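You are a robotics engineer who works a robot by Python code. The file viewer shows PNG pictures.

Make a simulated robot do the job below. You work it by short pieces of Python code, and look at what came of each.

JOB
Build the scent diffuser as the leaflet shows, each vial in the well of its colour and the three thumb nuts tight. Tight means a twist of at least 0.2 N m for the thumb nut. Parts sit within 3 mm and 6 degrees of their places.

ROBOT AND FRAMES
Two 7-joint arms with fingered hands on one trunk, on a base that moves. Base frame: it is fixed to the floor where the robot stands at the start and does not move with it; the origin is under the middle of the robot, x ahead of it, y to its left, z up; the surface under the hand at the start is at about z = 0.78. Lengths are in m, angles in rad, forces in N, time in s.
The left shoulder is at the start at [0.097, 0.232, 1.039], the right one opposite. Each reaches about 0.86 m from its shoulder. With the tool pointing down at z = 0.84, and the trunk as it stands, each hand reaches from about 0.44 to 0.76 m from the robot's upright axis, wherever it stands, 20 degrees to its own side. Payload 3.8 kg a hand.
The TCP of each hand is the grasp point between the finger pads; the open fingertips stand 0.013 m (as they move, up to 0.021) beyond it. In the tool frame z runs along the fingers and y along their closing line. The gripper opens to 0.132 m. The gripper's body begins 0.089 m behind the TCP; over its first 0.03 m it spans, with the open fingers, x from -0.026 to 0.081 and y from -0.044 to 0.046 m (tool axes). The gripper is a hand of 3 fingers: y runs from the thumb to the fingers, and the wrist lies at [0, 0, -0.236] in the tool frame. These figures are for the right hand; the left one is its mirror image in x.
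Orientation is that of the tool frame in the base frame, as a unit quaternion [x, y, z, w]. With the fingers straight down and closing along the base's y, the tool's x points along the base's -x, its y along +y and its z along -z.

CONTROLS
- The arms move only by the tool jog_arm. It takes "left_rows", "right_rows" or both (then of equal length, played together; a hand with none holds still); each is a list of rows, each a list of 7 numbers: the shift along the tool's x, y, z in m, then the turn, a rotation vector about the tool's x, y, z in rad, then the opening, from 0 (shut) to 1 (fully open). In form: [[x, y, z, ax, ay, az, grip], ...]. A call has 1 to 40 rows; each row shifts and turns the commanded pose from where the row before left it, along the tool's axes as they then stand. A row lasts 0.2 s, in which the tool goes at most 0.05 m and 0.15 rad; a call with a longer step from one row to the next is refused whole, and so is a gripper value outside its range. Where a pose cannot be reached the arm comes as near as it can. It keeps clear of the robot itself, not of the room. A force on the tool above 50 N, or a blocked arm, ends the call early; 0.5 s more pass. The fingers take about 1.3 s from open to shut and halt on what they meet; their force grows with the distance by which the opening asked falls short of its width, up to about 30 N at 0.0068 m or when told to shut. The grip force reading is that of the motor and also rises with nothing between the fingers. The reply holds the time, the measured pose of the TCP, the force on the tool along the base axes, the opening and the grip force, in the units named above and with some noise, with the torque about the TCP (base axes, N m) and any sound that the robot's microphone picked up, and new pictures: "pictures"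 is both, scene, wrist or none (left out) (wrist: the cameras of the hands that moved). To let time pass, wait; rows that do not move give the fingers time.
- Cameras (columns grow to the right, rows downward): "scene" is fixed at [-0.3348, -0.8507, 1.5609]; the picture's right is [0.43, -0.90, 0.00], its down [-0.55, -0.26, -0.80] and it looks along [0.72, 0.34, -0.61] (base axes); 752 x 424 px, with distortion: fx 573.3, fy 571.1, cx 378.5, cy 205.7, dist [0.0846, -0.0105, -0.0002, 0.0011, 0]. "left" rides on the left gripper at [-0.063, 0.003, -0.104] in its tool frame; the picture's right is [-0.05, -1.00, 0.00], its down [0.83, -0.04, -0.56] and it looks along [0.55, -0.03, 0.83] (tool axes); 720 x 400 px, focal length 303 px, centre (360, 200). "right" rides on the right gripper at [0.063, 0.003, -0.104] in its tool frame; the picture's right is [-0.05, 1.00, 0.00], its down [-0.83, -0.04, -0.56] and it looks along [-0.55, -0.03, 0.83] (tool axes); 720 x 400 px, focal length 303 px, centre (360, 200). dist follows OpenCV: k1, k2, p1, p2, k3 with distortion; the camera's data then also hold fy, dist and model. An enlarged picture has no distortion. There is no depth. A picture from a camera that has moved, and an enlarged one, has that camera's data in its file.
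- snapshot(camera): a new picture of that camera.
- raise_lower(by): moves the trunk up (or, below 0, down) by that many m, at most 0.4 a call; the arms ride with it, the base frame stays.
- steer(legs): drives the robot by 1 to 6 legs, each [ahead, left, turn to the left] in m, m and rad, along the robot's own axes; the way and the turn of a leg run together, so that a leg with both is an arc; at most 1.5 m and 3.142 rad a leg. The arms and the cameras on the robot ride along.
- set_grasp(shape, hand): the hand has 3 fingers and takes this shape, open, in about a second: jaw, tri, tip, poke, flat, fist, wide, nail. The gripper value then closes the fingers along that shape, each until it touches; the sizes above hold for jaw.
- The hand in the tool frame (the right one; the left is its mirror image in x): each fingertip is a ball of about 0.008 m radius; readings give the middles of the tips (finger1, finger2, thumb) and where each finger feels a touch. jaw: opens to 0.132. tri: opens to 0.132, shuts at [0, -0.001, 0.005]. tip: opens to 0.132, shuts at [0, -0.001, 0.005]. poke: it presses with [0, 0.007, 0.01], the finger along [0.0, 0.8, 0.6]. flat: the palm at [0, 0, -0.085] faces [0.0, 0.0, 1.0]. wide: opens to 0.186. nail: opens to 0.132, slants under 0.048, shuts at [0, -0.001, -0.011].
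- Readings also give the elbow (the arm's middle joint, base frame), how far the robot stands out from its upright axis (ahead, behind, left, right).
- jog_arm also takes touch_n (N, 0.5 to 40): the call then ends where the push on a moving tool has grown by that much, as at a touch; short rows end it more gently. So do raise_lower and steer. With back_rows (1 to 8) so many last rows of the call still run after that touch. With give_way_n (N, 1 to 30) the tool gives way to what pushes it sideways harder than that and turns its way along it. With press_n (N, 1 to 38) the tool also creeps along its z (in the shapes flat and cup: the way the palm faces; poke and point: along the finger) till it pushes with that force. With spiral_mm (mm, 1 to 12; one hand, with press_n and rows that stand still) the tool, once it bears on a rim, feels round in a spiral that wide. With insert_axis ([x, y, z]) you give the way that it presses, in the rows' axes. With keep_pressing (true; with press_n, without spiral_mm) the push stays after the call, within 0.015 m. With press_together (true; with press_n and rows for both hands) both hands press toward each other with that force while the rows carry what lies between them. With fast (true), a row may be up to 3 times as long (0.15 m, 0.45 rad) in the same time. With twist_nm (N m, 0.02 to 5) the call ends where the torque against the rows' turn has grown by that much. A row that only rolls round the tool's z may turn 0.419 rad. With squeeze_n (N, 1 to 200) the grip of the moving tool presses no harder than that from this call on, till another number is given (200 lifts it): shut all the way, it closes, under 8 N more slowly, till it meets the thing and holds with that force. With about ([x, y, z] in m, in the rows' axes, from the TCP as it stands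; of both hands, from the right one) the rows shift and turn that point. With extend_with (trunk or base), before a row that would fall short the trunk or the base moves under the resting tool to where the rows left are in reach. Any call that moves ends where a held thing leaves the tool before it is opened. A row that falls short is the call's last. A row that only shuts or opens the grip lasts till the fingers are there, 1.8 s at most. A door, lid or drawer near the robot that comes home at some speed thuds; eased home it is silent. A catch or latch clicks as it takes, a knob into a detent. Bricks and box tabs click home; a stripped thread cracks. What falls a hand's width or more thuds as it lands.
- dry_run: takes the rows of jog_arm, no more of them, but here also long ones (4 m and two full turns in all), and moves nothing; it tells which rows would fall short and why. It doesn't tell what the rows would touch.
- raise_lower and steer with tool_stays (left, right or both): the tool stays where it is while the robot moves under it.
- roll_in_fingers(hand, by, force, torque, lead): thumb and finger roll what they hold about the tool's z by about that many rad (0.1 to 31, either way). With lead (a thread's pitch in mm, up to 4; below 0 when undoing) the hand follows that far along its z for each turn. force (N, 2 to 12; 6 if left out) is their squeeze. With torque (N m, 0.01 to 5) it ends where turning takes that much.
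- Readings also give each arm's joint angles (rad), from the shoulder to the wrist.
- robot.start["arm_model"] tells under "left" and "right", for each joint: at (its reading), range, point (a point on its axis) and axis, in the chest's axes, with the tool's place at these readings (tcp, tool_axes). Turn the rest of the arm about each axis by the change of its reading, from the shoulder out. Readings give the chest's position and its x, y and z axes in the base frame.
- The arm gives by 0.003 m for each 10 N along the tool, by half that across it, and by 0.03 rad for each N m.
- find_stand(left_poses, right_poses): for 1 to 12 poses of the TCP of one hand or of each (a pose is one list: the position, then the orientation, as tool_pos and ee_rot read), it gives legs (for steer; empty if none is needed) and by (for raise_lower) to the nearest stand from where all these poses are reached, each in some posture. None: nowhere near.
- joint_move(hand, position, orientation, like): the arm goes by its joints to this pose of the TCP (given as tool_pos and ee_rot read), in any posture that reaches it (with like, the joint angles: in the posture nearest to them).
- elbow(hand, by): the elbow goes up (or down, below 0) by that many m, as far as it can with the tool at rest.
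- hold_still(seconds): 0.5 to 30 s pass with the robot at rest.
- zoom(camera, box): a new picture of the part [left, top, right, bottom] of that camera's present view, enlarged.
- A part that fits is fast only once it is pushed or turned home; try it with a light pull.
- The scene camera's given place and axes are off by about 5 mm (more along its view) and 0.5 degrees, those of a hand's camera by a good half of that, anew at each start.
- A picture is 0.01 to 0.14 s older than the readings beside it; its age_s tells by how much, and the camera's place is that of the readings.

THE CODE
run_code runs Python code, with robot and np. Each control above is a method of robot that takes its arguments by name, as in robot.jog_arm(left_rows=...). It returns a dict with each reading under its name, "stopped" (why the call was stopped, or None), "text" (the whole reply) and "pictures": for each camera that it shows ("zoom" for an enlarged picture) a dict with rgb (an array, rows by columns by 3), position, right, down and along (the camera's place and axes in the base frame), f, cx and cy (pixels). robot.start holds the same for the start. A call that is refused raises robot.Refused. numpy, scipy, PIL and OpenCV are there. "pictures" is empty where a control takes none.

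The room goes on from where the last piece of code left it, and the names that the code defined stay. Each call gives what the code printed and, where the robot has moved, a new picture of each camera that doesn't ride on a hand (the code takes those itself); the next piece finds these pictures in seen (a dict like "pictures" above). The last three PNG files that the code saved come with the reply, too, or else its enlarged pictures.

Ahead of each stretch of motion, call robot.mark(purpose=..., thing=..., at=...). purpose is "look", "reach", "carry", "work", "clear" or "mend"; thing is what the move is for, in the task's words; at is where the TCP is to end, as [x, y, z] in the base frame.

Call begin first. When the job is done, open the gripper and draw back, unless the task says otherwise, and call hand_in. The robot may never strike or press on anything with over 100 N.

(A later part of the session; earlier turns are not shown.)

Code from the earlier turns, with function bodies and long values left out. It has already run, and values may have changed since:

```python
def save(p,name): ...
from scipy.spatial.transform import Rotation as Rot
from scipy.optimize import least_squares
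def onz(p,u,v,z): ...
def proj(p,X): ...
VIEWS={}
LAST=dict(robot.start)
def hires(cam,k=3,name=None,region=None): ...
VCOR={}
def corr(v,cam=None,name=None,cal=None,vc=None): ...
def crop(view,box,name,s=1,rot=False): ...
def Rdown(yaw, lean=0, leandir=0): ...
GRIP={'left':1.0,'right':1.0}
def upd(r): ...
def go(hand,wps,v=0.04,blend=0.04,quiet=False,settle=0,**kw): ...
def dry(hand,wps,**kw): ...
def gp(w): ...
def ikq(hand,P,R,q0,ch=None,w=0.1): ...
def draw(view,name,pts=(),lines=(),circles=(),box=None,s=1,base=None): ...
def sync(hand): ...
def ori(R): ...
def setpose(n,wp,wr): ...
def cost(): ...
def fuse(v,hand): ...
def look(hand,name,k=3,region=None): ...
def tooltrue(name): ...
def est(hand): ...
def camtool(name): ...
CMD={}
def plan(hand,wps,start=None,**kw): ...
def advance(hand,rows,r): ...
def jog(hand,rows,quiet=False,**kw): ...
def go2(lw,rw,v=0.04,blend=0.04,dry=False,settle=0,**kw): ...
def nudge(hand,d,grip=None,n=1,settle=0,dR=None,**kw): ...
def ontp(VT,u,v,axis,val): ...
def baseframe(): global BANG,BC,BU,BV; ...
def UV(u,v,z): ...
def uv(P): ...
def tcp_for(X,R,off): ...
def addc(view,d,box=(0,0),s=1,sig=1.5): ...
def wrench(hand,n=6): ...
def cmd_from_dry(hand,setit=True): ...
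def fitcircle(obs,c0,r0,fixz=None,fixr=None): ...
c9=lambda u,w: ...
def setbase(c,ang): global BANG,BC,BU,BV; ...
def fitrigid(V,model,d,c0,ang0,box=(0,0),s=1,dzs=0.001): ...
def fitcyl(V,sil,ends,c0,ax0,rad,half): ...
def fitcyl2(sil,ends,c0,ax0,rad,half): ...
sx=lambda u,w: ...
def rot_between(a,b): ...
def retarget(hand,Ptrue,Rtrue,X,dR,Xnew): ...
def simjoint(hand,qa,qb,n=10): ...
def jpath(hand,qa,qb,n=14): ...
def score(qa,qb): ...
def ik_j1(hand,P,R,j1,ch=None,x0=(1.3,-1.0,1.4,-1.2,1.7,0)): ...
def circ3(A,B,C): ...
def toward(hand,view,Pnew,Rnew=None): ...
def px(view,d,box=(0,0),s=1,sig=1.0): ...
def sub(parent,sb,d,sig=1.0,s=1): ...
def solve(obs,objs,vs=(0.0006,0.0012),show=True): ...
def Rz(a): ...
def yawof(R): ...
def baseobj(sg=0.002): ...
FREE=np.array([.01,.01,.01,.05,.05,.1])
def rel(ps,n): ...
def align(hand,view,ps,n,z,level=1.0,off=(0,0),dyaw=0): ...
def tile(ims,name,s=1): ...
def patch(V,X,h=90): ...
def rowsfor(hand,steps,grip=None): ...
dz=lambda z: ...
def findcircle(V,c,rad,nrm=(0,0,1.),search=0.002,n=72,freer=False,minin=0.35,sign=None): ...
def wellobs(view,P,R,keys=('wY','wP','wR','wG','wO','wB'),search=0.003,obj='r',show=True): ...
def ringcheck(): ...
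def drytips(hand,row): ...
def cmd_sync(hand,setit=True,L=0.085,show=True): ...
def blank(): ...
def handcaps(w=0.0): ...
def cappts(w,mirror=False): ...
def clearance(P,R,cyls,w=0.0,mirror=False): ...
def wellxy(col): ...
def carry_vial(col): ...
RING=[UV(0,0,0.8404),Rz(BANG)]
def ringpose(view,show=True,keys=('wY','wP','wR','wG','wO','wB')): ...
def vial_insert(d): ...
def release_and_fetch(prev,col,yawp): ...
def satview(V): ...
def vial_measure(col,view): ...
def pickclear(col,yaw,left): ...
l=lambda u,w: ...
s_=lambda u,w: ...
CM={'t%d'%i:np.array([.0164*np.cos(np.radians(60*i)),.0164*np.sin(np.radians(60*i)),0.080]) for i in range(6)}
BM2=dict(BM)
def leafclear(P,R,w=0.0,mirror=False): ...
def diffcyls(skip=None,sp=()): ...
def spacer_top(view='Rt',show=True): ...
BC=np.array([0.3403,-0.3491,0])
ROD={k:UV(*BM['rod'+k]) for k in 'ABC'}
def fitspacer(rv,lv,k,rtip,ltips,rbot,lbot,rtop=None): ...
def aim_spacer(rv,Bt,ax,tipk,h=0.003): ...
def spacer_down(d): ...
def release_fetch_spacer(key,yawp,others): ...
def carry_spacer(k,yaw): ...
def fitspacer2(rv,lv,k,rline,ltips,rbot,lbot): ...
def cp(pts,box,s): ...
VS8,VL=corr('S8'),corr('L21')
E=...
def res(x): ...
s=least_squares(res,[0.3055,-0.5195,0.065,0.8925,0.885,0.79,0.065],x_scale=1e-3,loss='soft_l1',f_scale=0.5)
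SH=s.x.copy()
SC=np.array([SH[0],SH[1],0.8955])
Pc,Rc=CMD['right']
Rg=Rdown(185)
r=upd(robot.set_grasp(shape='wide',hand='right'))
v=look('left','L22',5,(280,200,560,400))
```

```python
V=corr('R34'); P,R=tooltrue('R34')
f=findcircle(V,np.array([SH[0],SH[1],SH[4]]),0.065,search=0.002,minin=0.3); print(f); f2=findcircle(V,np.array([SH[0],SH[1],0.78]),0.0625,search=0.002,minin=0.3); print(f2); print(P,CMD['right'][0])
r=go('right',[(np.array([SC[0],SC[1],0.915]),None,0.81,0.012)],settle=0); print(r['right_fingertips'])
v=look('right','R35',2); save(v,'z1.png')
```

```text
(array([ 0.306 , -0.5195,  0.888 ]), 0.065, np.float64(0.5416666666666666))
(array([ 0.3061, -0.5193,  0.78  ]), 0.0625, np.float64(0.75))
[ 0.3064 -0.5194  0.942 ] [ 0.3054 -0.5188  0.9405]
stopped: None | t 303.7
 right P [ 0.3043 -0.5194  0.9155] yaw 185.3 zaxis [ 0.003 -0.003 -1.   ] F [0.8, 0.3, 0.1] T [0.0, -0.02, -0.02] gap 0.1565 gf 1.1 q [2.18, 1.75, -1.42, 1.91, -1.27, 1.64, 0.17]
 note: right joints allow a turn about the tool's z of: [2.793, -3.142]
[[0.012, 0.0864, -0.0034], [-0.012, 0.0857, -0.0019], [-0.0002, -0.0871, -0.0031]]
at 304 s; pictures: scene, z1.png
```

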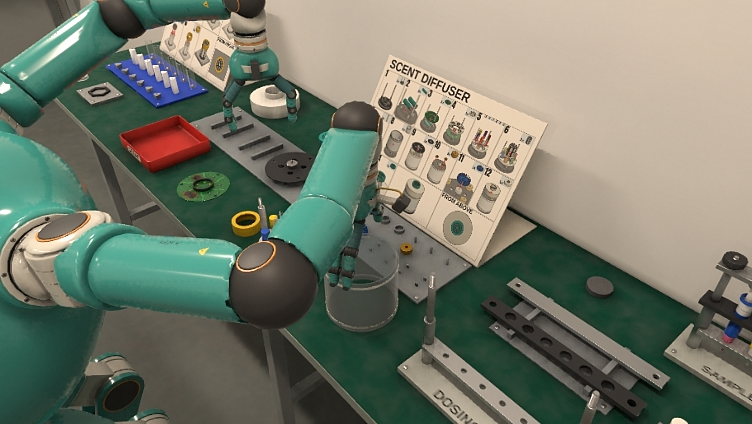

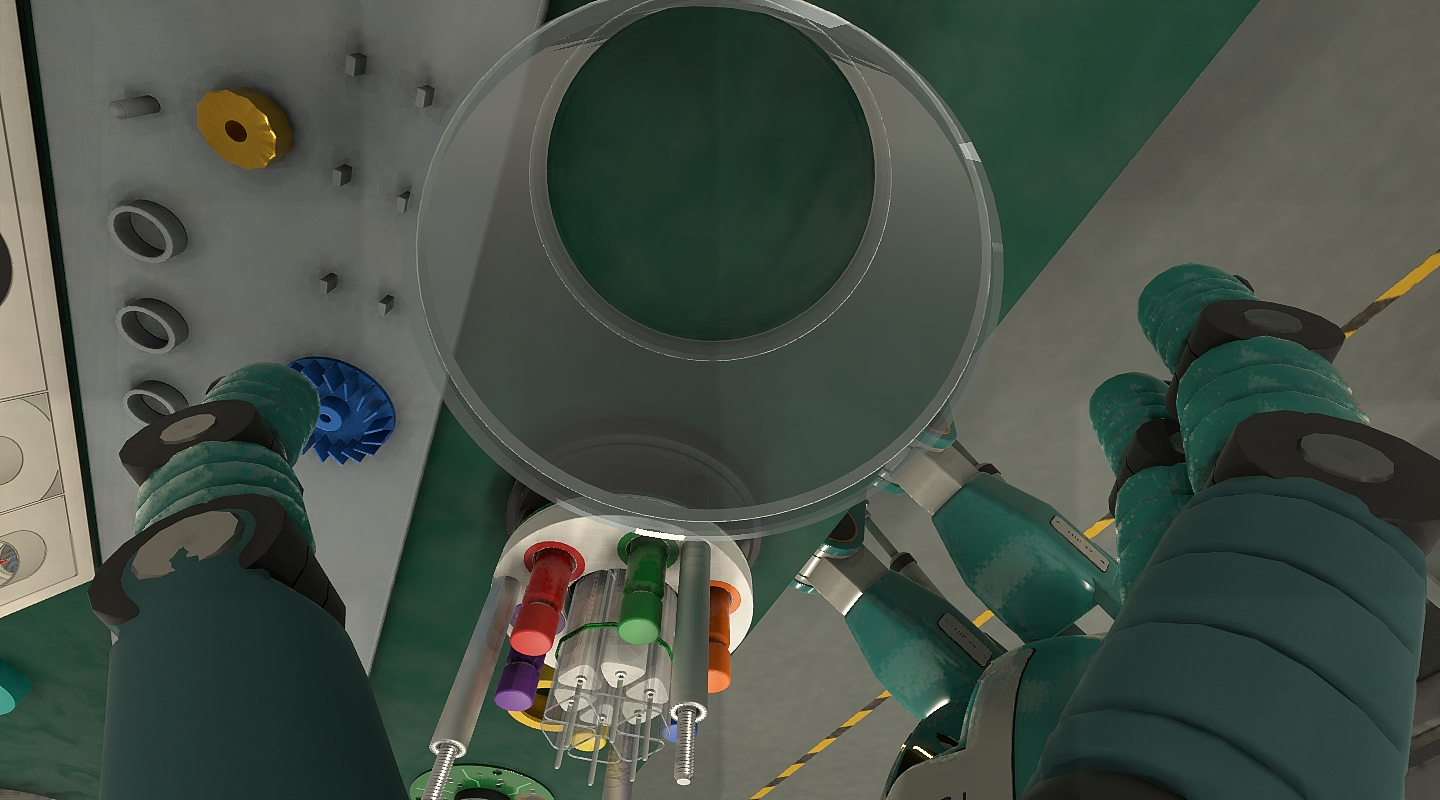

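```python
SC=np.array([0.306,-0.5194,0.8955]); P,R=tooltrue('R35'); print(P)
Pn=SC+[0,0,-0.005]+0.5*(CMD['right'][0]-P)
r=go('right',[(Pn,None,0.74,0.010)],settle=0,quiet=True)
r=jog('right',[[0]*6+[0.5]]*2,squeeze_n=12); print(r['right_fingertips'],r.get('right_touch'))
v=look('right','R35',2); save(v,'z1.png')
v=look('left','L22',4,(360,230,560,400)); save(v,'z2.png')
```

```text
[ 0.3041 -0.5196  0.9158]
stopped: None | t 305.9
 right P [ 0.306  -0.5194  0.8904] yaw 185.3 zaxis [ 0.009 -0.002 -1.   ] F [1.4, 0.3, 0.2] T [-0.04, -0.14, 0.03] gap 0.1246 gf 11.8 q [2.13, 1.75, -1.44, 1.94, -1.3, 1.57, 0.18]
 note: right joints allow a turn about the tool's z of: [2.793, -3.142]
[[0.0118, 0.0705, 0.0049], [-0.012, 0.0692, 0.005], [0.0005, -0.0721, 0.0042]] [[0.0112, 0.0634, -0.0008], [-0.0108, 0.0635, -0.0001], [0.001, -0.0644, -0.0053]]
at 306 s; pictures: scene, z1.png, z2.png
```

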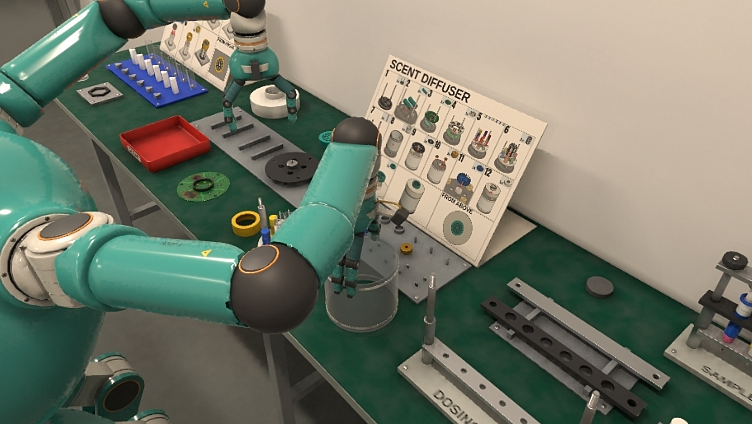

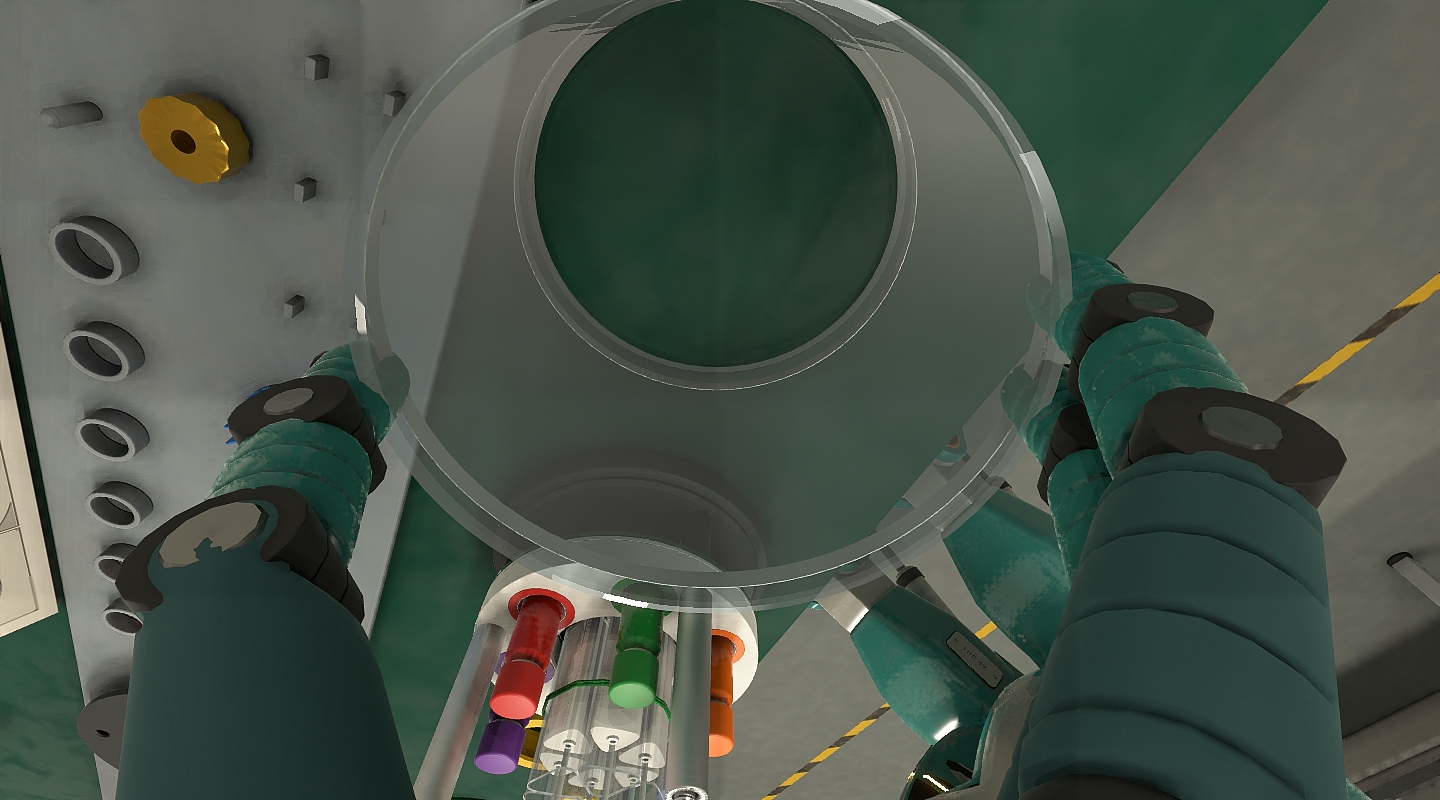

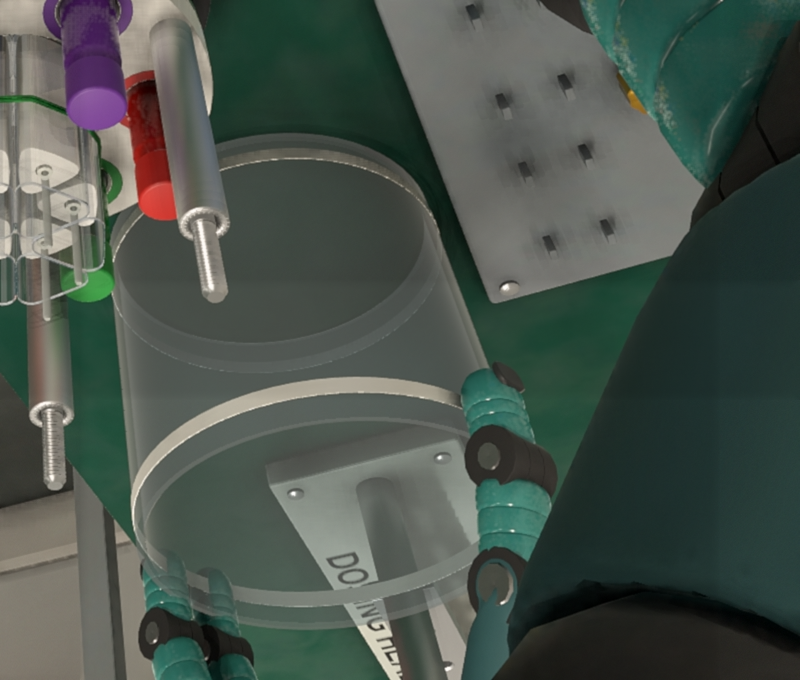

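```python
def shellpose(view,show=True):
    V=corr(view); P,R=tooltrue(view); zt=SHZ
    ax=-R.apply([0,0,1.])
    for it in range(2):
        fb=findcircle(V,P+R.apply(SHB) if it==0 else fb[0],0.0625,ax,search=0.006 if it==0 else 0.002,minin=0.3,n=144)
        ft=findcircle(V,P+R.apply(SHT) if it==0 else ft[0],0.065,ax,search=0.003 if it==0 else 0.0015,minin=0.3,n=144)
        ax=ft[0]-fb[0]; ax/=np.linalg.norm(ax)
    if show: print('bottom in tool',R.inv().apply(fb[0]-P),round(fb[2],2),'band',R.inv().apply(ft[0]-P),round(ft[2],2),'tilt',np.degrees(ax[:2]).round(2))
    return fb[0],ft[0],ax
P,R=tooltrue('R35'); SHZ=0
SHB=R.inv().apply(np.array([0.306,-0.5194,0.78])-P); SHT=R.inv().apply(np.array([0.306,-0.5194,0.888])-P)
shellpose('R35')
Pc,Rc=CMD['right']
robot.mark(purpose='carry',thing='clear shell',at=[float(BC[0]),float(BC[1]),0.9035])
r=go('right',[(Pc+[0,0,0.012],None,None,0.006),(Pc+[0,0,0.04],None,None,0.02)],blend=0); print(r['right_fingertips'],r.get('right_touch'))
v=look('right','R36',2); fb,ft,ax=shellpose('R36'); draw('R36','z1.png',circles=[(fb,.0625,ax),(ft,.065,ax)])
```

```text
bottom in tool [0.0006 0.0012 0.1107] 0.53 band [0.0014 0.0003 0.0027] 0.54 tilt [ 0.04 -0.27]
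stopped: None | t 307.3
 right P [ 0.3058 -0.52    0.9317] yaw 185.2 zaxis [ 0.003 -0.003 -1.   ] F [0.1, -1.0, -1.2] T [0.0, 0.04, 0.03] gap 0.1244 gf 12.5 q [2.21, 1.74, -1.42, 1.89, -1.25, 1.67, 0.17]
 note: right joints allow a turn about the tool's z of: [2.793, -3.142]
[[0.0118, 0.0703, 0.006], [-0.012, 0.0692, 0.005], [0.0005, -0.0721, 0.0042]] [[0.0112, 0.0634, 0.0], [-0.0107, 0.0622, 0.0009], [0.001, -0.0649, -0.0053]]
bottom in tool [-0.0019  0.0012  0.1107] 0.69 band [0.001  0.0002 0.0027] 0.6 tilt [ 0.54 -1.4 ]
at 307 s; pictures: scene, z1.png
```

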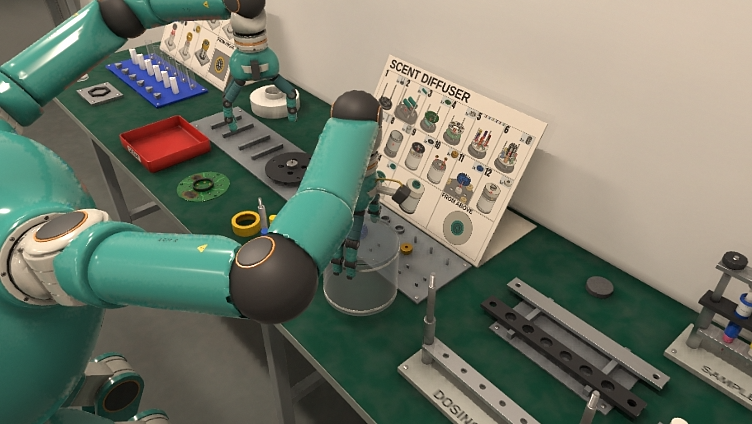

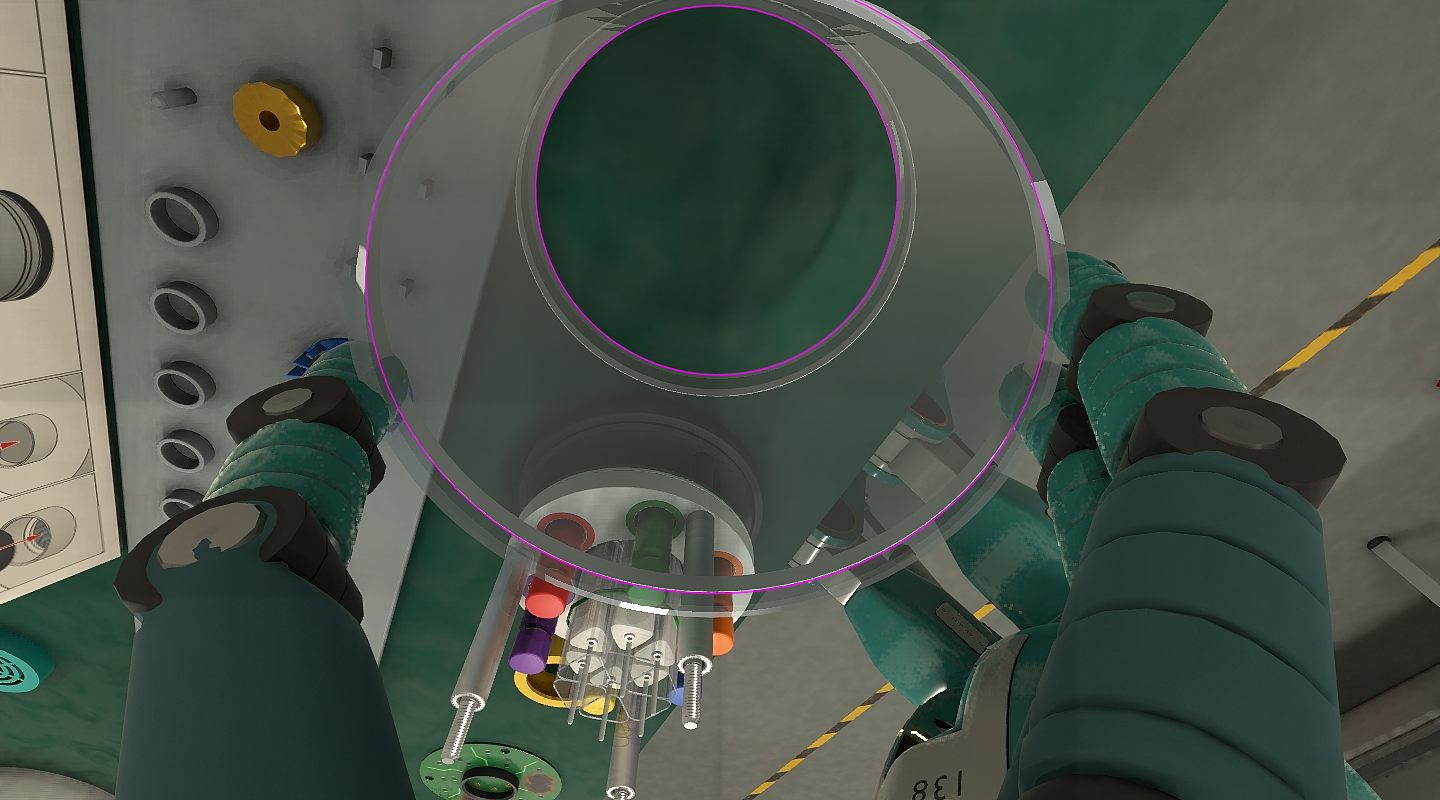

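```python
P,R=tooltrue('R36'); SHB=R.inv().apply(fb-P); SHT=R.inv().apply(ft-P)
def asrot(x): return x if isinstance(x,Rot) else Rot.from_rotvec(x)
Pc,Rc=CMD['right']; Rw=asrot(rot_between(ax,np.array([0,0,1.])))*R
Ph=np.array([BC[0],BC[1],0.938])-Rw.apply(SHB); print(Ph,ori(Rw))
wps=[(np.array([Pc[0]+0.003,Pc[1]+0.012,1.057]),Rw,None),(np.array([Ph[0],Ph[1],1.057]),None,None),(Ph,None,None,0.005)]
dry('right',wps,v=0.03,blend=[0.03,0.006])
r=go('right',wps,v=0.028,blend=[0.03,0.006],settle=2); print(r['right_fingertips'],r.get('right_touch'))
v=look('right','R37',4,(230,0,490,230)); save(v,'z1.png')
v=look('left','L23',5,(240,190,480,400)); save(v,'z2.png')
```

```text
[ 0.3404 -0.348   1.0487] yaw 185.15 z [ 0.0111 -0.0264 -0.9996]
13 every row is in reach
right fingertips at the last pose, as now bent (base frame): [[0.272, -0.367, 1.043], [0.271, -0.343, 1.043], [0.412, -0.342, 1.046]]
stopped: None | t 310.3
 right P [ 0.3387 -0.3496  1.0495] yaw 185.3 zaxis [ 0.012 -0.025 -1.   ] F [0.0, -0.5, -1.8] T [-0.03, 0.01, 0.0] gap 0.1245 gf 12.1 q [2.55, 1.35, -1.32, 1.89, -1.02, 1.86, 0.69]
 note: right joints allow a turn about the tool's z of: [2.443, -3.665]
[[0.0118, 0.0703, 0.006], [-0.012, 0.0692, 0.005], [0.0005, -0.0721, 0.0042]] [[0.011, 0.0646, -0.0001], [-0.0109, 0.0632, 0.0001], [0.0003, -0.0648, -0.0049]]
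at 310 s; pictures: scene, z1.png, z2.png
```

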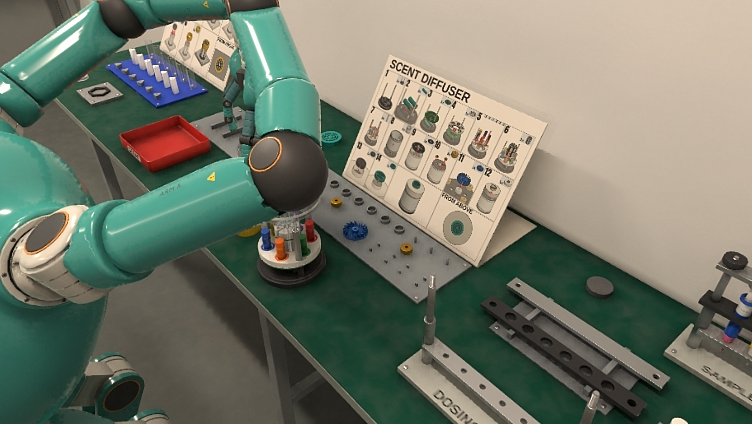

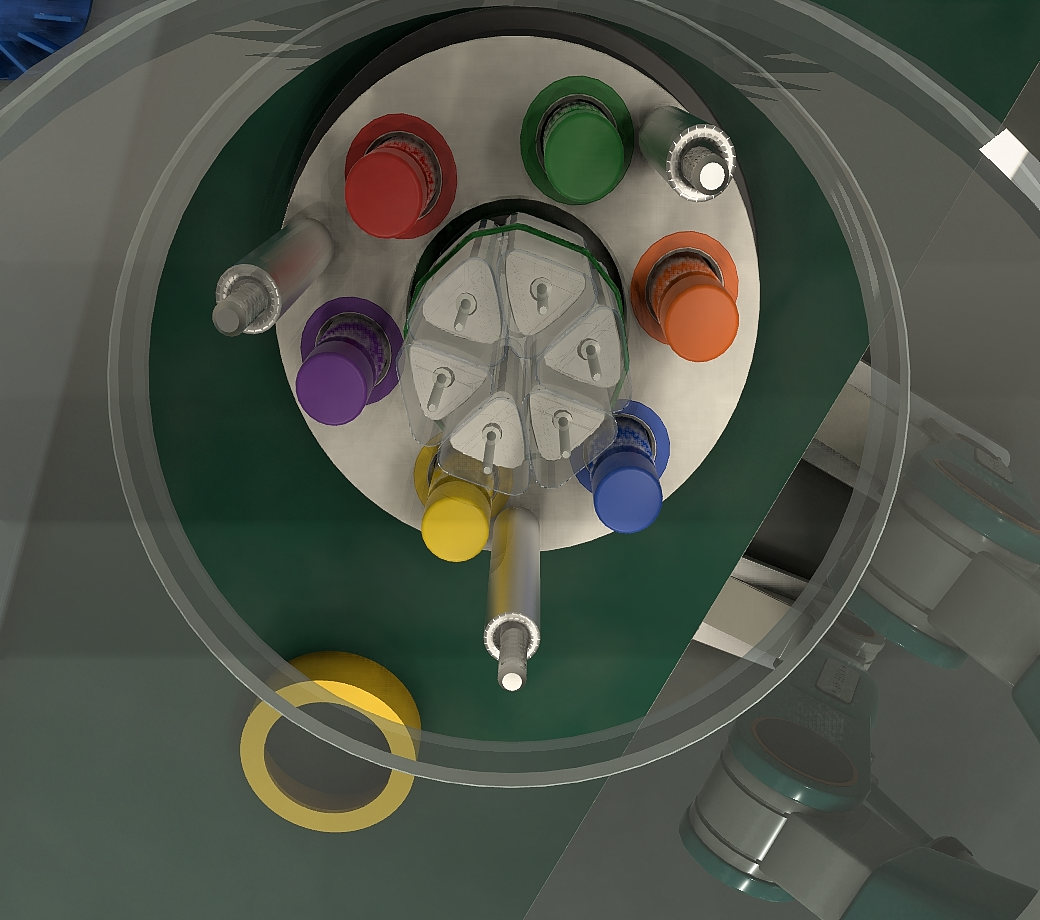

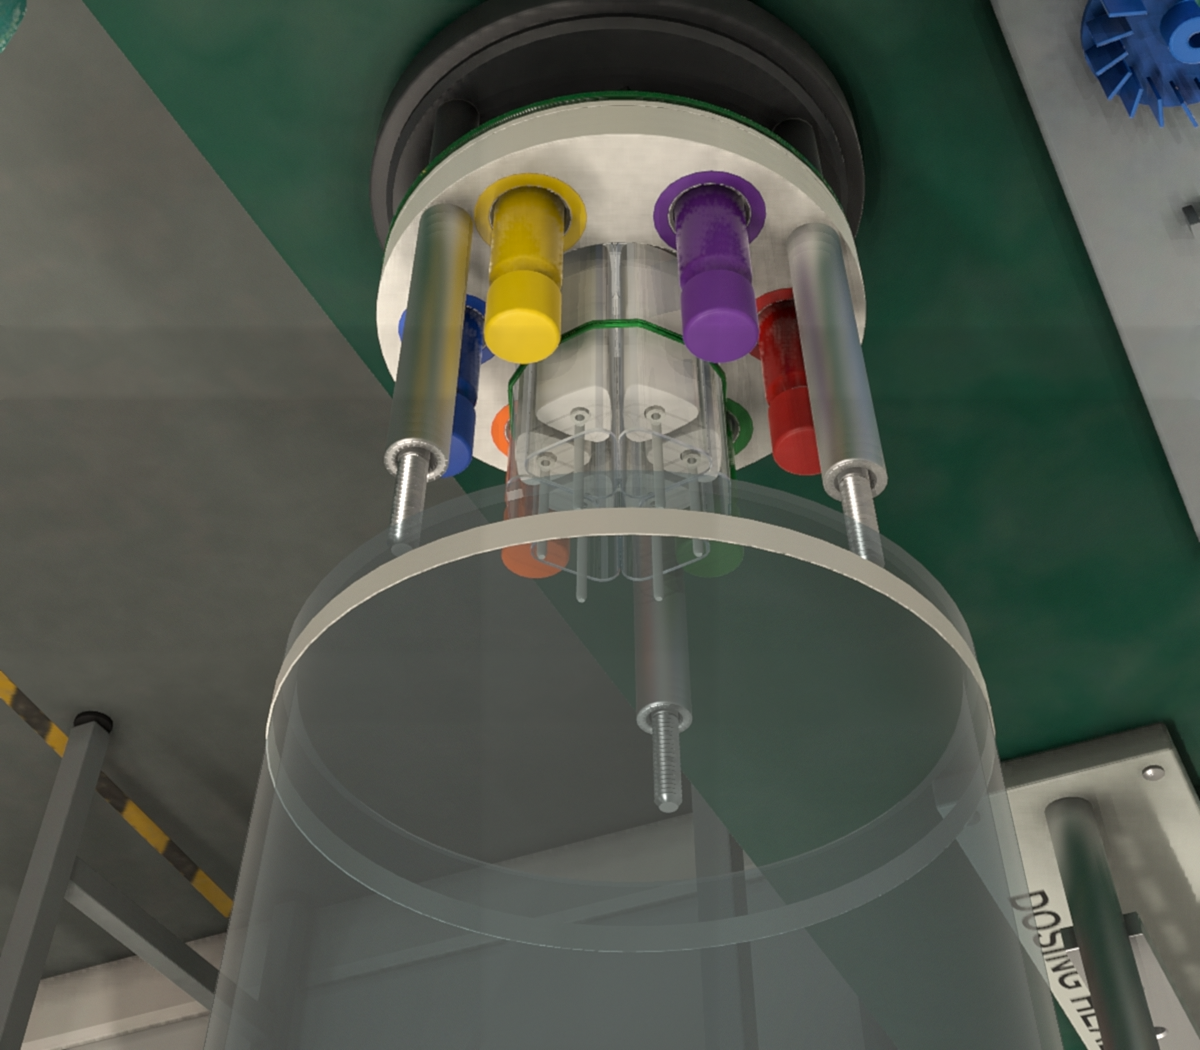

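```python
V=corr('R37'); X0=np.array([BC[0],BC[1],0.826]); R0c=Rz(BANG+30)
tips=[(458,325),(541,307),(598,376),(566,455),(488,471),(433,408)]; cols=[(465,304),(542,291),(590,351),(563,420),(492,431),(442,377)]
d={}
for pre,L_ in (('t',tips),('c',cols)):
    for u in L_:
        k=min([pre+str(i) for i in range(6)],key=lambda k:np.linalg.norm(proj(V,X0+R0c.apply(CM[k]))[0]-u)); d['c:'+k]=u
V=corr('L23'); d2={}
for pre,L_ in (('t',[(581,599),(658,598),(541,556),(699,553)]),('c',[(580,414),(655,413),(546,461),(691,458)])):
    for u in L_:
        k=min([pre+str(i) for i in range(6)],key=lambda k:np.linalg.norm(proj(V,X0+R0c.apply(CM[k]))[0]-u)); d2['c:'+k]=u
obs=px('R37',d,sig=1.2)+px('L23',d2,sig=1.2)+px('R37',{'b:rodA':(512,682),'b:rodB':(227,320),'b:rodC':(712,176)})+px('L23',{'b:rodC':(668,805)})
obs+=wellobs('R37',*RING,obj='b')+wellobs('L23',*RING,obj='b')
ps=solve(obs,{'b':(BM2,)+baseobj()[1:],'c':(CM,X0,R0c,FREE)}); rel(ps,'c')
fb,ft,ax=shellpose('R37'); B=ps['b'][0]; print('bottom-base',(fb-B)*1000)
fl=findcircle(corr('L23'),fb+ax*0.0127,0.065,ax,search=0.003,n=144); print('left view band',(fl[0]-B)*1000,fl[2])
draw('R37','z1.png',circles=[(fb,.0625,ax),(fb+ax*0.0127,.065,ax),(ft,.065,ax)])
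```

```text
R37 {'wY': np.float64(0.47), 'wP': np.float64(0.74), 'wR': np.float64(0.83), 'wG': np.float64(0.99), 'wO': np.float64(0.75), 'wB': np.float64(0.6)}
L23 {'wY': np.float64(0.74), 'wP': np.float64(0.78), 'wG': np.float64(0.43), 'wO': np.float64(0.5), 'wB': np.float64(0.54)}
rms 1.43 [('R37', 'c:c1', np.float64(3.1))] {'L23': [-0.1, -0.1, -0.3, 0.9, 0.7, 0.7], 'R37': [0.1, 0.0, -0.2, 6.0, 0.4, -0.8]}
c rel base [ -0.72   0.78 825.43] yaw 30.34 tilt [-0.01 -0.27] | base [ 0.3398 -0.3487  0.    ] -17.84
Traceback (most recent call last):
  File "code153", line 15, in <module>
    fb,ft,ax=shellpose('R37'); B=ps['b'][0]; print('bottom-base',(fb-B)*1000)
             ~~~~~~~~~^^^^^^^
  File "code151", line 8, in shellpose
    ax=ft[0]-fb[0]; ax/=np.linalg.norm(ax)
       ~~^^^
TypeError: 'NoneType' object is not subscriptable
at 310 s; pictures: none, as the robot has not moved
```

```python
v=look('right','R38',2); VCOR['R38']=VCOR['R37']
fb,ft,ax=shellpose('R38'); B=ps['b'][0]; print('bottom-base',(fb-B)*1000)
f1=findcircle(corr('R37'),fb,0.0625,ax,search=0.002,n=144); print((f1[0]-B)*1000,f1[2])
f1=findcircle(corr('R37'),fb+ax*0.0127,0.065,ax,search=0.002,n=144); print((f1[0]-B)*1000,f1[2])
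fl=findcircle(corr('L23'),fb+ax*0.0127,0.065,ax,search=0.003,n=144); print('left view band',(fl[0]-B)*1000,fl[2])
draw('L23','z1.png',circles=[(fb,.065,ax),(fb+ax*0.0127,.065,ax)])
print(tooltrue('R38')[0],CMD['right'][0])
```

```text
bottom in tool [-0.0009  0.0008  0.1107] 0.56 band [ 0.0013 -0.0001  0.0027] 0.6 tilt [-0.12  0.02]
bottom-base [ -0.2732  -0.9606 939.2045]
[ -0.2172  -0.9752 939.2046] 0.4861111111111111
[ -0.1539  -1.199  951.9048] 0.8611111111111112
left view band [ -0.3106  -0.5558 951.9043] 0.5972222222222222
[ 0.339  -0.3483  1.0499] [ 0.3404 -0.348   1.0487]
at 310 s; pictures: z1.png
```

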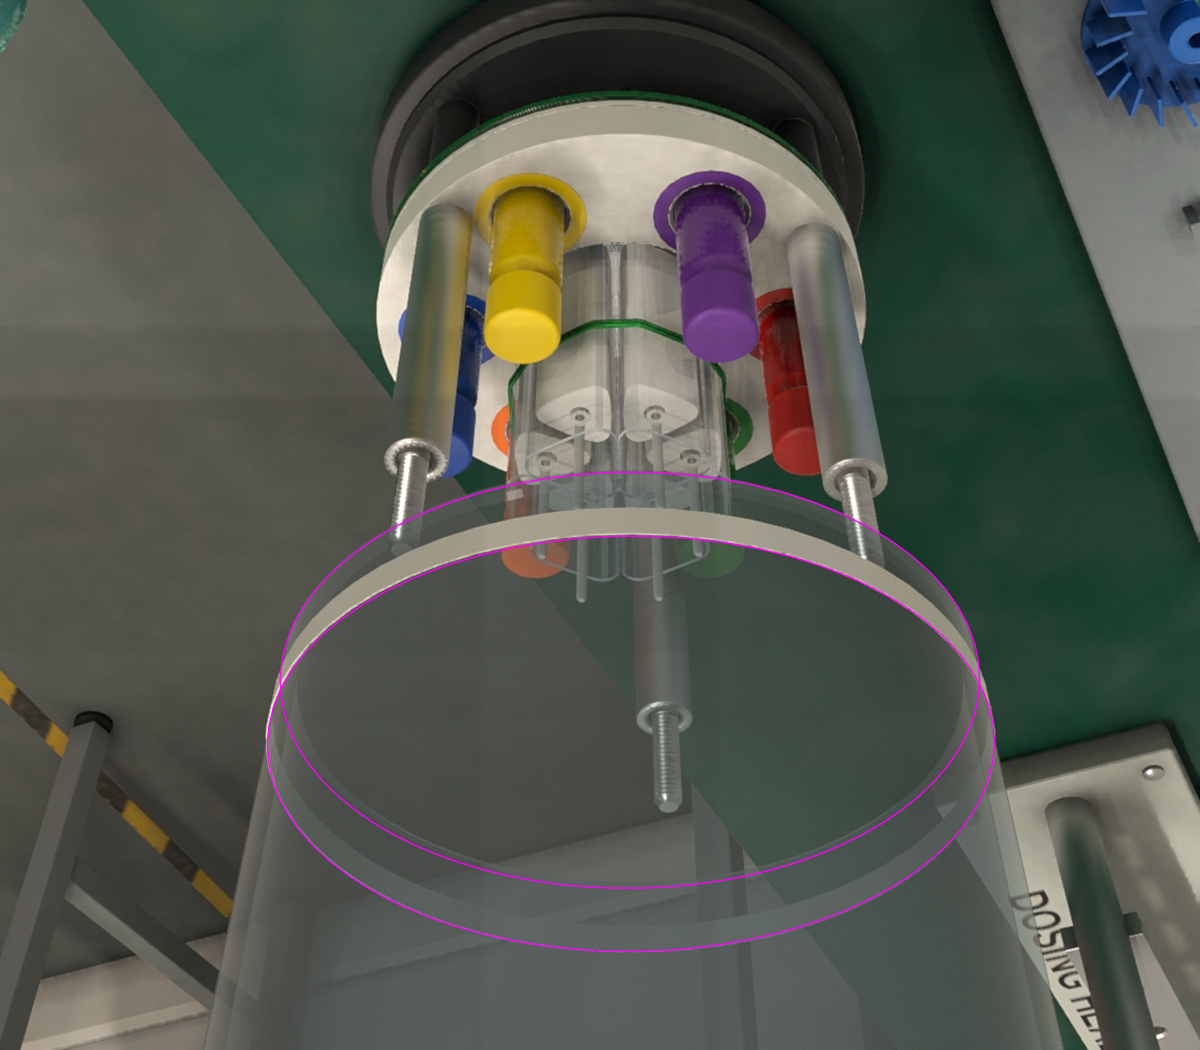

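```python
Pc,Rc=CMD['right']
r=go('right',[(Pc+[-0.0005,0.0006,-0.012],None,None,0.005),(Pc+[-0.0005,0.0006,-0.090],None,None,0.005)],blend=0,touch_n=4)
def shellcheck(rv,lv):
    look('right',rv,3,(160,0,560,330)); look('left',lv,5,(240,170,480,380))
    obs=wellobs(rv,*RING,obj='b')+wellobs(lv,*RING,obj='b',keys=('wY','wP'))
    V=corr(rv)
    for k in 'ABC':
        f=findcircle(V,ROD[k],0.00195,search=0.002,minin=0.4)
        if f is not None and f[2]>0.6: u,w=proj(V,f[0])[0]; obs.append((rv,'b:rod'+k,u,w,0.8)); print(k,end=' ')
    ps=solve(obs,{'b':(BM2,)+baseobj(0.001)[1:]}); B=ps['b'][0]; print('base',B,yawof(ps['b'][1]))
    fb,ft,ax=shellpose(rv); 
    f1=findcircle(corr(rv),fb+ax*0.0127,0.065,ax,search=0.003,n=144); print('right view band',(f1[0]-B)*1000,f1[2])
    fl=findcircle(corr(lv),fb+ax*0.0127,0.065,ax,search=0.003,n=144); print('left view band',(fl[0]-B)*1000,fl[2])
    draw(rv,'z1.png',circles=[(f1[0],.065,ax),(ft,.065,ax)]); save(VIEWS[lv],'z2.png')
    return B,f1[0],fl[0],ax
out=shellcheck('R38','L23')
```

```text
stopped: None | t 314.6
 right P [ 0.3425 -0.3464  0.9574] yaw 185.3 zaxis [ 0.012 -0.025 -1.   ] F [-0.9, -0.2, -2.6] T [-0.04, -0.01, 0.01] gap 0.1254 gf 12.0 q [2.4, 1.4, -1.39, 2.07, -1.14, 1.66, 0.73]
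 note: right joints allow a turn about the tool's z of: [2.269, -3.84]
R38 {'wP': np.float64(0.69), 'wR': np.float64(0.74), 'wG': np.float64(0.76), 'wO': np.float64(0.74), 'wB': np.float64(0.54)}
L23 {'wY': np.float64(0.54), 'wP': np.float64(0.6)}
A B C rms 1.25 [] {'L23': [0.1, 0.3, -0.2, 0.4, -0.2, -0.1], 'R38': [-0.1, -0.5, 0.5, 6.2, 0.5, -0.0]}
base [ 0.3402 -0.3486 -0.    ] -17.741623831689626
bottom in tool [-0.0013  0.0004  0.1107] 0.45 band [ 0.0015 -0.0003  0.0027] 0.64 tilt [-0.17 -0.38]
right view band [  2.4557   1.3124 861.4317] 0.625
left view band [  1.9067   1.6837 861.4326] 0.5694444444444444
at 315 s; pictures: scene, z1.png, z2.png
```

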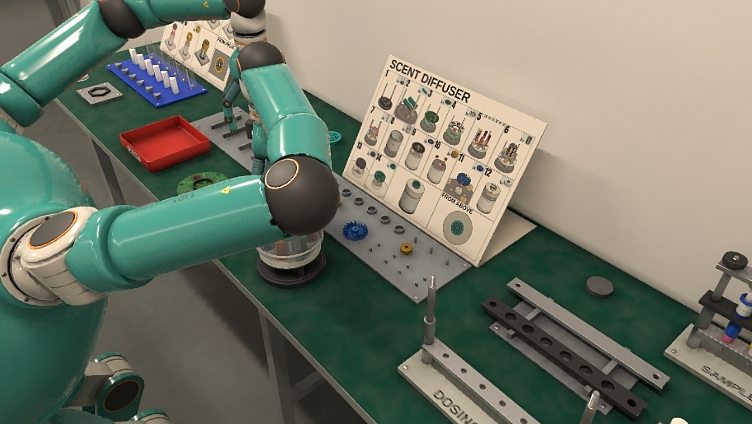

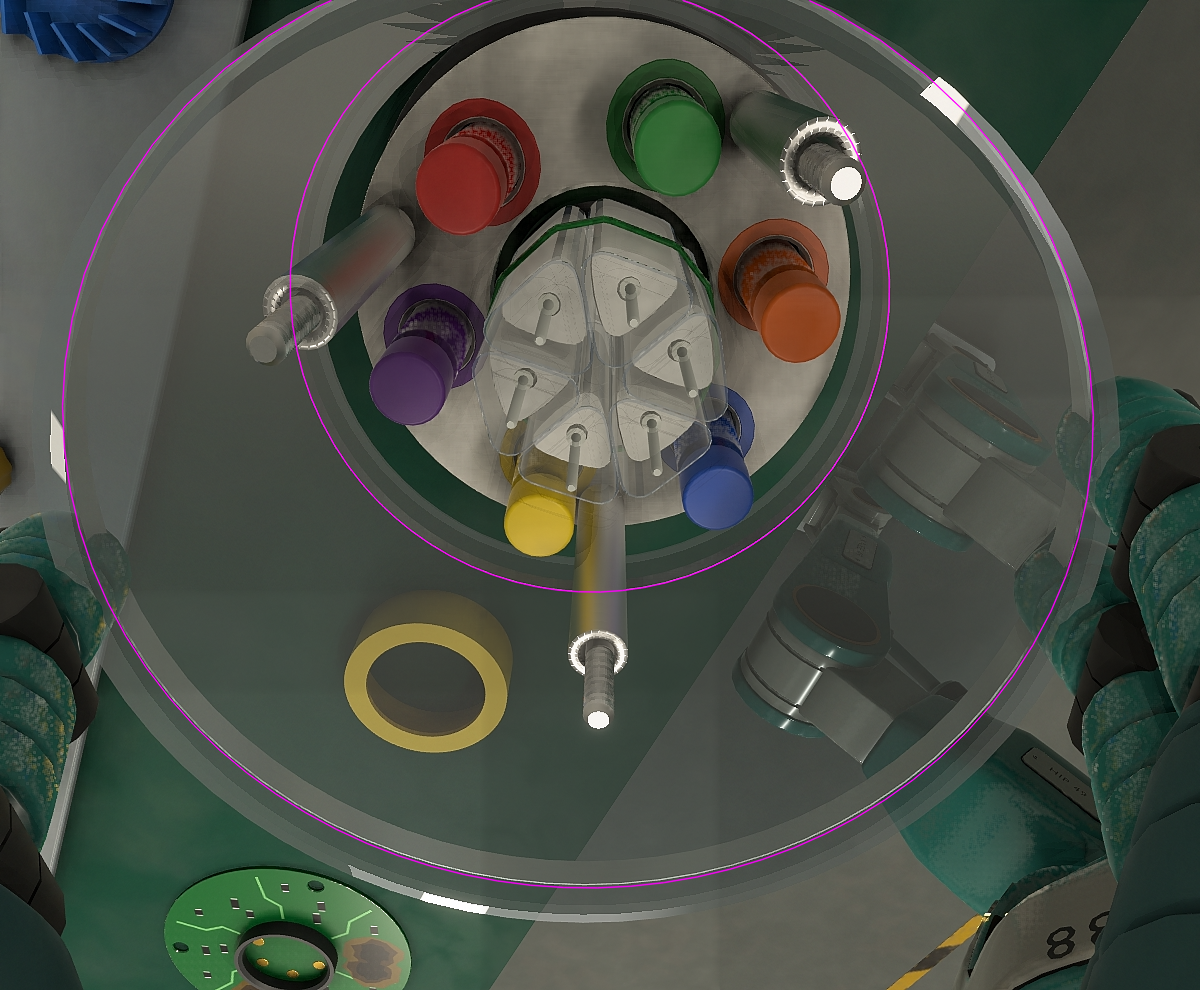

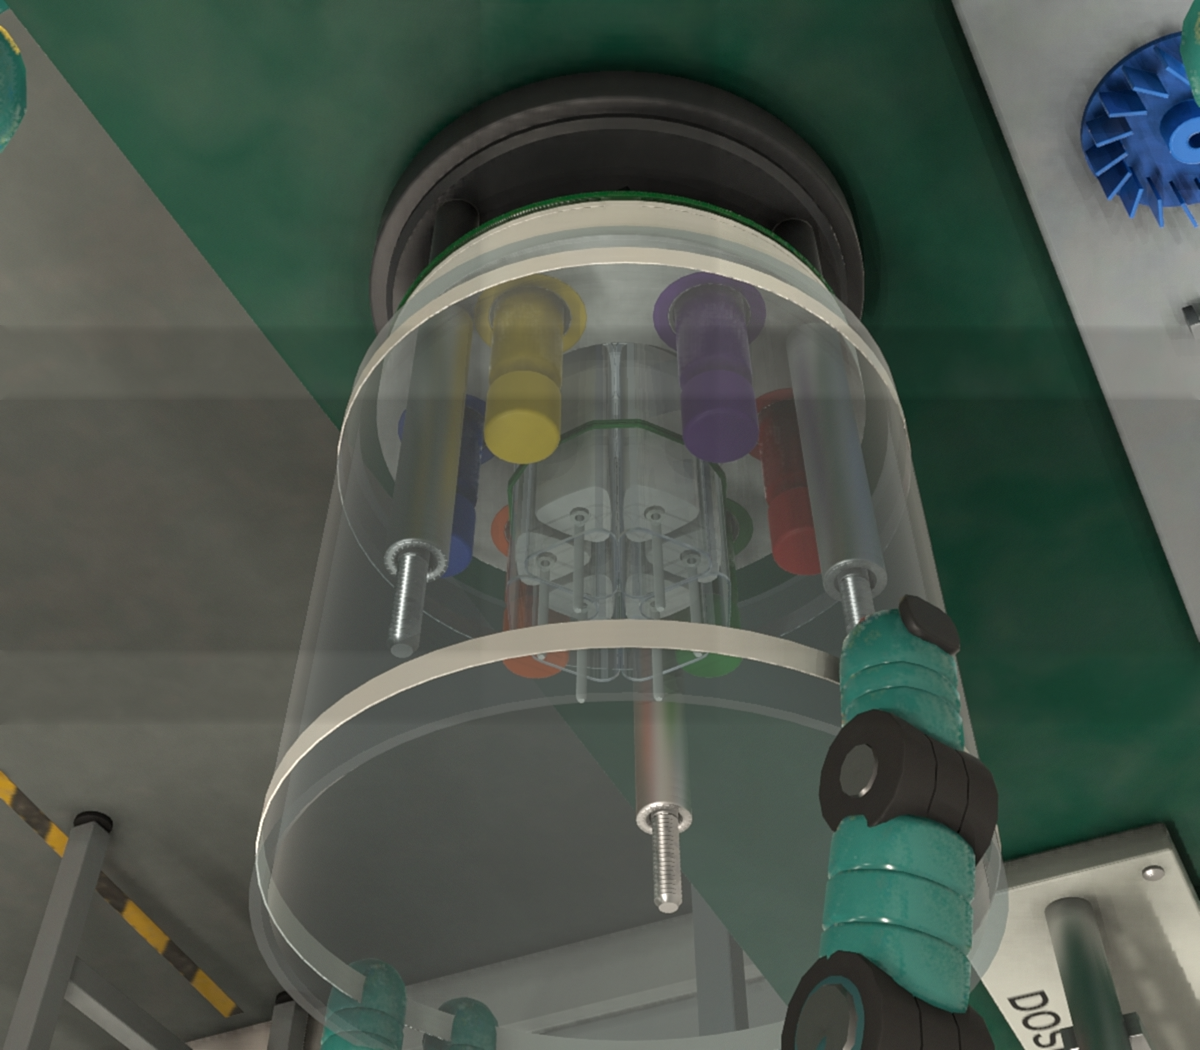

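```python
z0=tooltrue('R38')[0][2]
steps=[np.array([-0.0011,-0.0008,-0.001]),np.array([-0.001,-0.0006,-0.002]),dz(-0.003)]+[dz(-0.005)]*8+[dz(-0.003)]*2+[dz(-0.002)]*4
r=jog('right',rowsfor('right',steps),touch_n=4); P=est('right')[0]; print('went',z0-P[2],P, r.get('right_touch'))
out=shellcheck('R38','L23')
```

```text
stopped: stopped in row 17 (right hand): the force on the tool changed by as much as was asked; the commanded pose now lies on the row's line, as far along as the tool got | t 318.5
 right P [ 0.3388 -0.349   0.9044] yaw 185.3 zaxis [ 0.012 -0.025 -1.   ] F [0.0, 1.4, 0.8] T [0.04, 0.08, -0.01] gap 0.1243 gf 11.7 q [2.28, 1.41, -1.42, 2.15, -1.25, 1.56, 0.75]
 note: right joints allow a turn about the tool's z of: [2.269, -3.84] / stopped in row 17 (right hand): the force on the tool changed by as much as was asked; the commanded pose now lies on the row's line, as far along as the tool got
went 0.054534188562473496 [ 0.3388 -0.3484  0.9049] [[0.0118, 0.0628, -0.0004], [-0.0108, 0.0629, 0.0003], [0.0009, -0.0646, -0.0053]]
R38 {'wY': np.float64(0.5), 'wP': np.float64(0.57), 'wR': np.float64(0.72), 'wG': np.float64(0.72), 'wO': np.float64(0.72), 'wB': np.float64(0.51)}
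L23 {'wY': np.float64(0.69), 'wP': np.float64(0.75)}
B C rms 2.71 [('R38', 'b:wY', np.float64(7.6))] {'L23': [-0.0, 0.3, -0.1, 0.4, -0.0, -0.2], 'R38': [0.1, -0.5, -0.5, 7.0, 0.2, -0.1]}
base [ 0.34   -0.3486  0.    ] -17.753748260432616
Traceback (most recent call last):
  File "code156", line 5, in <module>
    out=shellcheck('R38','L23')
  File "code155", line 12, in shellcheck
    fb,ft,ax=shellpose(rv);
             ~~~~~~~~~^^^^
  File "code151", line 8, in shellpose
    ax=ft[0]-fb[0]; ax/=np.linalg.norm(ax)
             ~~^^^
TypeError: 'NoneType' object is not subscriptable
at 318 s; pictures: scene, 1703_zoom.png, 1704_zoom.png, 1705_zoom.png
```

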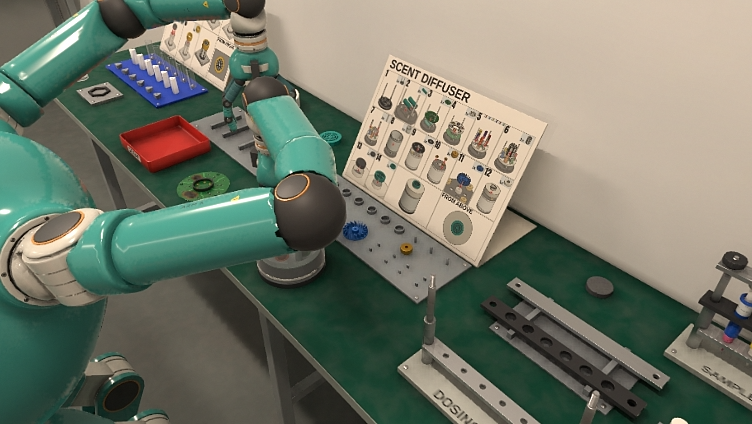

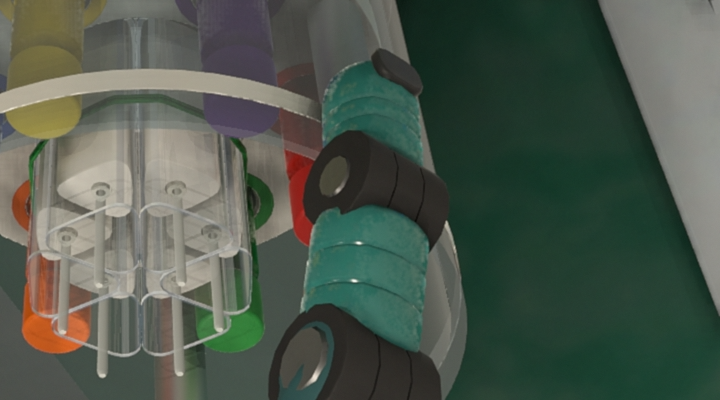

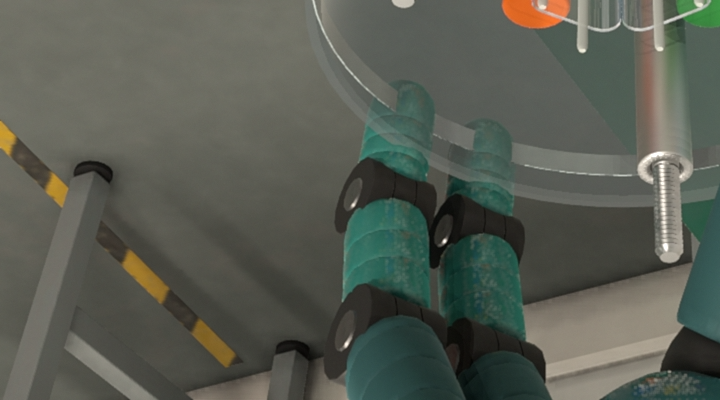

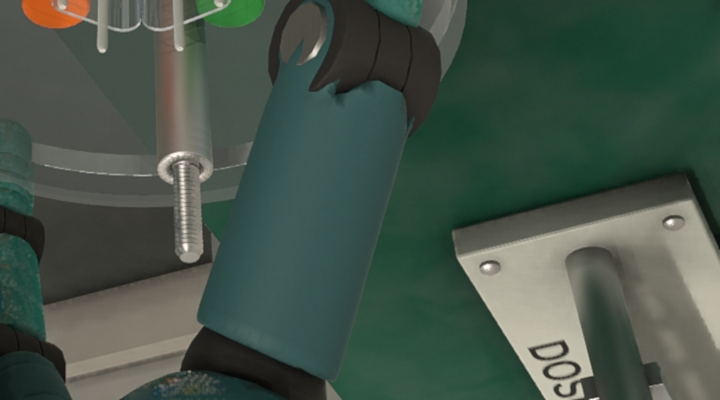

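```python
save(VIEWS['L23'],'z1.png')
v,_=hires('scene',6,'S9',(250,235,335,295)); crop('S9',(0,0,510,360),'z2.png',2.5)
V=corr('L23')
for zb in (0.792,0.793,0.794,0.795,0.796):
    fl=findcircle(V,np.array([BC[0],BC[1],zb+0.0127]),0.065,search=0.002,n=144,minin=0.2); fu=findcircle(V,np.array([BC[0],BC[1],zb+0.108]),0.065,search=0.002,n=144,minin=0.2)
    print(zb,((fl[0]-[0.34,-0.3486,0])*1000).round(1),round(fl[2],2),((fu[0]-[0.34,-0.3486,0])*1000).round(1),round(fu[2],2))
```

```text
0.792 [  0.7   1.  804.7] 0.51 [  1.3   1.3 900. ] 0.39
0.793 [ -1.5  -1.  805.7] 0.56 [ -2.   -1.2 901. ] 0.58
0.794 [ -1.   -0.6 806.7] 0.52 [ -1.   -0.7 902. ] 0.53
0.795 [ -0.4  -0.1 807.7] 0.43 [ -0.2  -0.  903. ] 0.53
0.796 [  0.2   0.2 808.7] 0.48 [  0.6   0.5 904. ] 0.44
at 318 s; pictures: z1.png, z2.png
```

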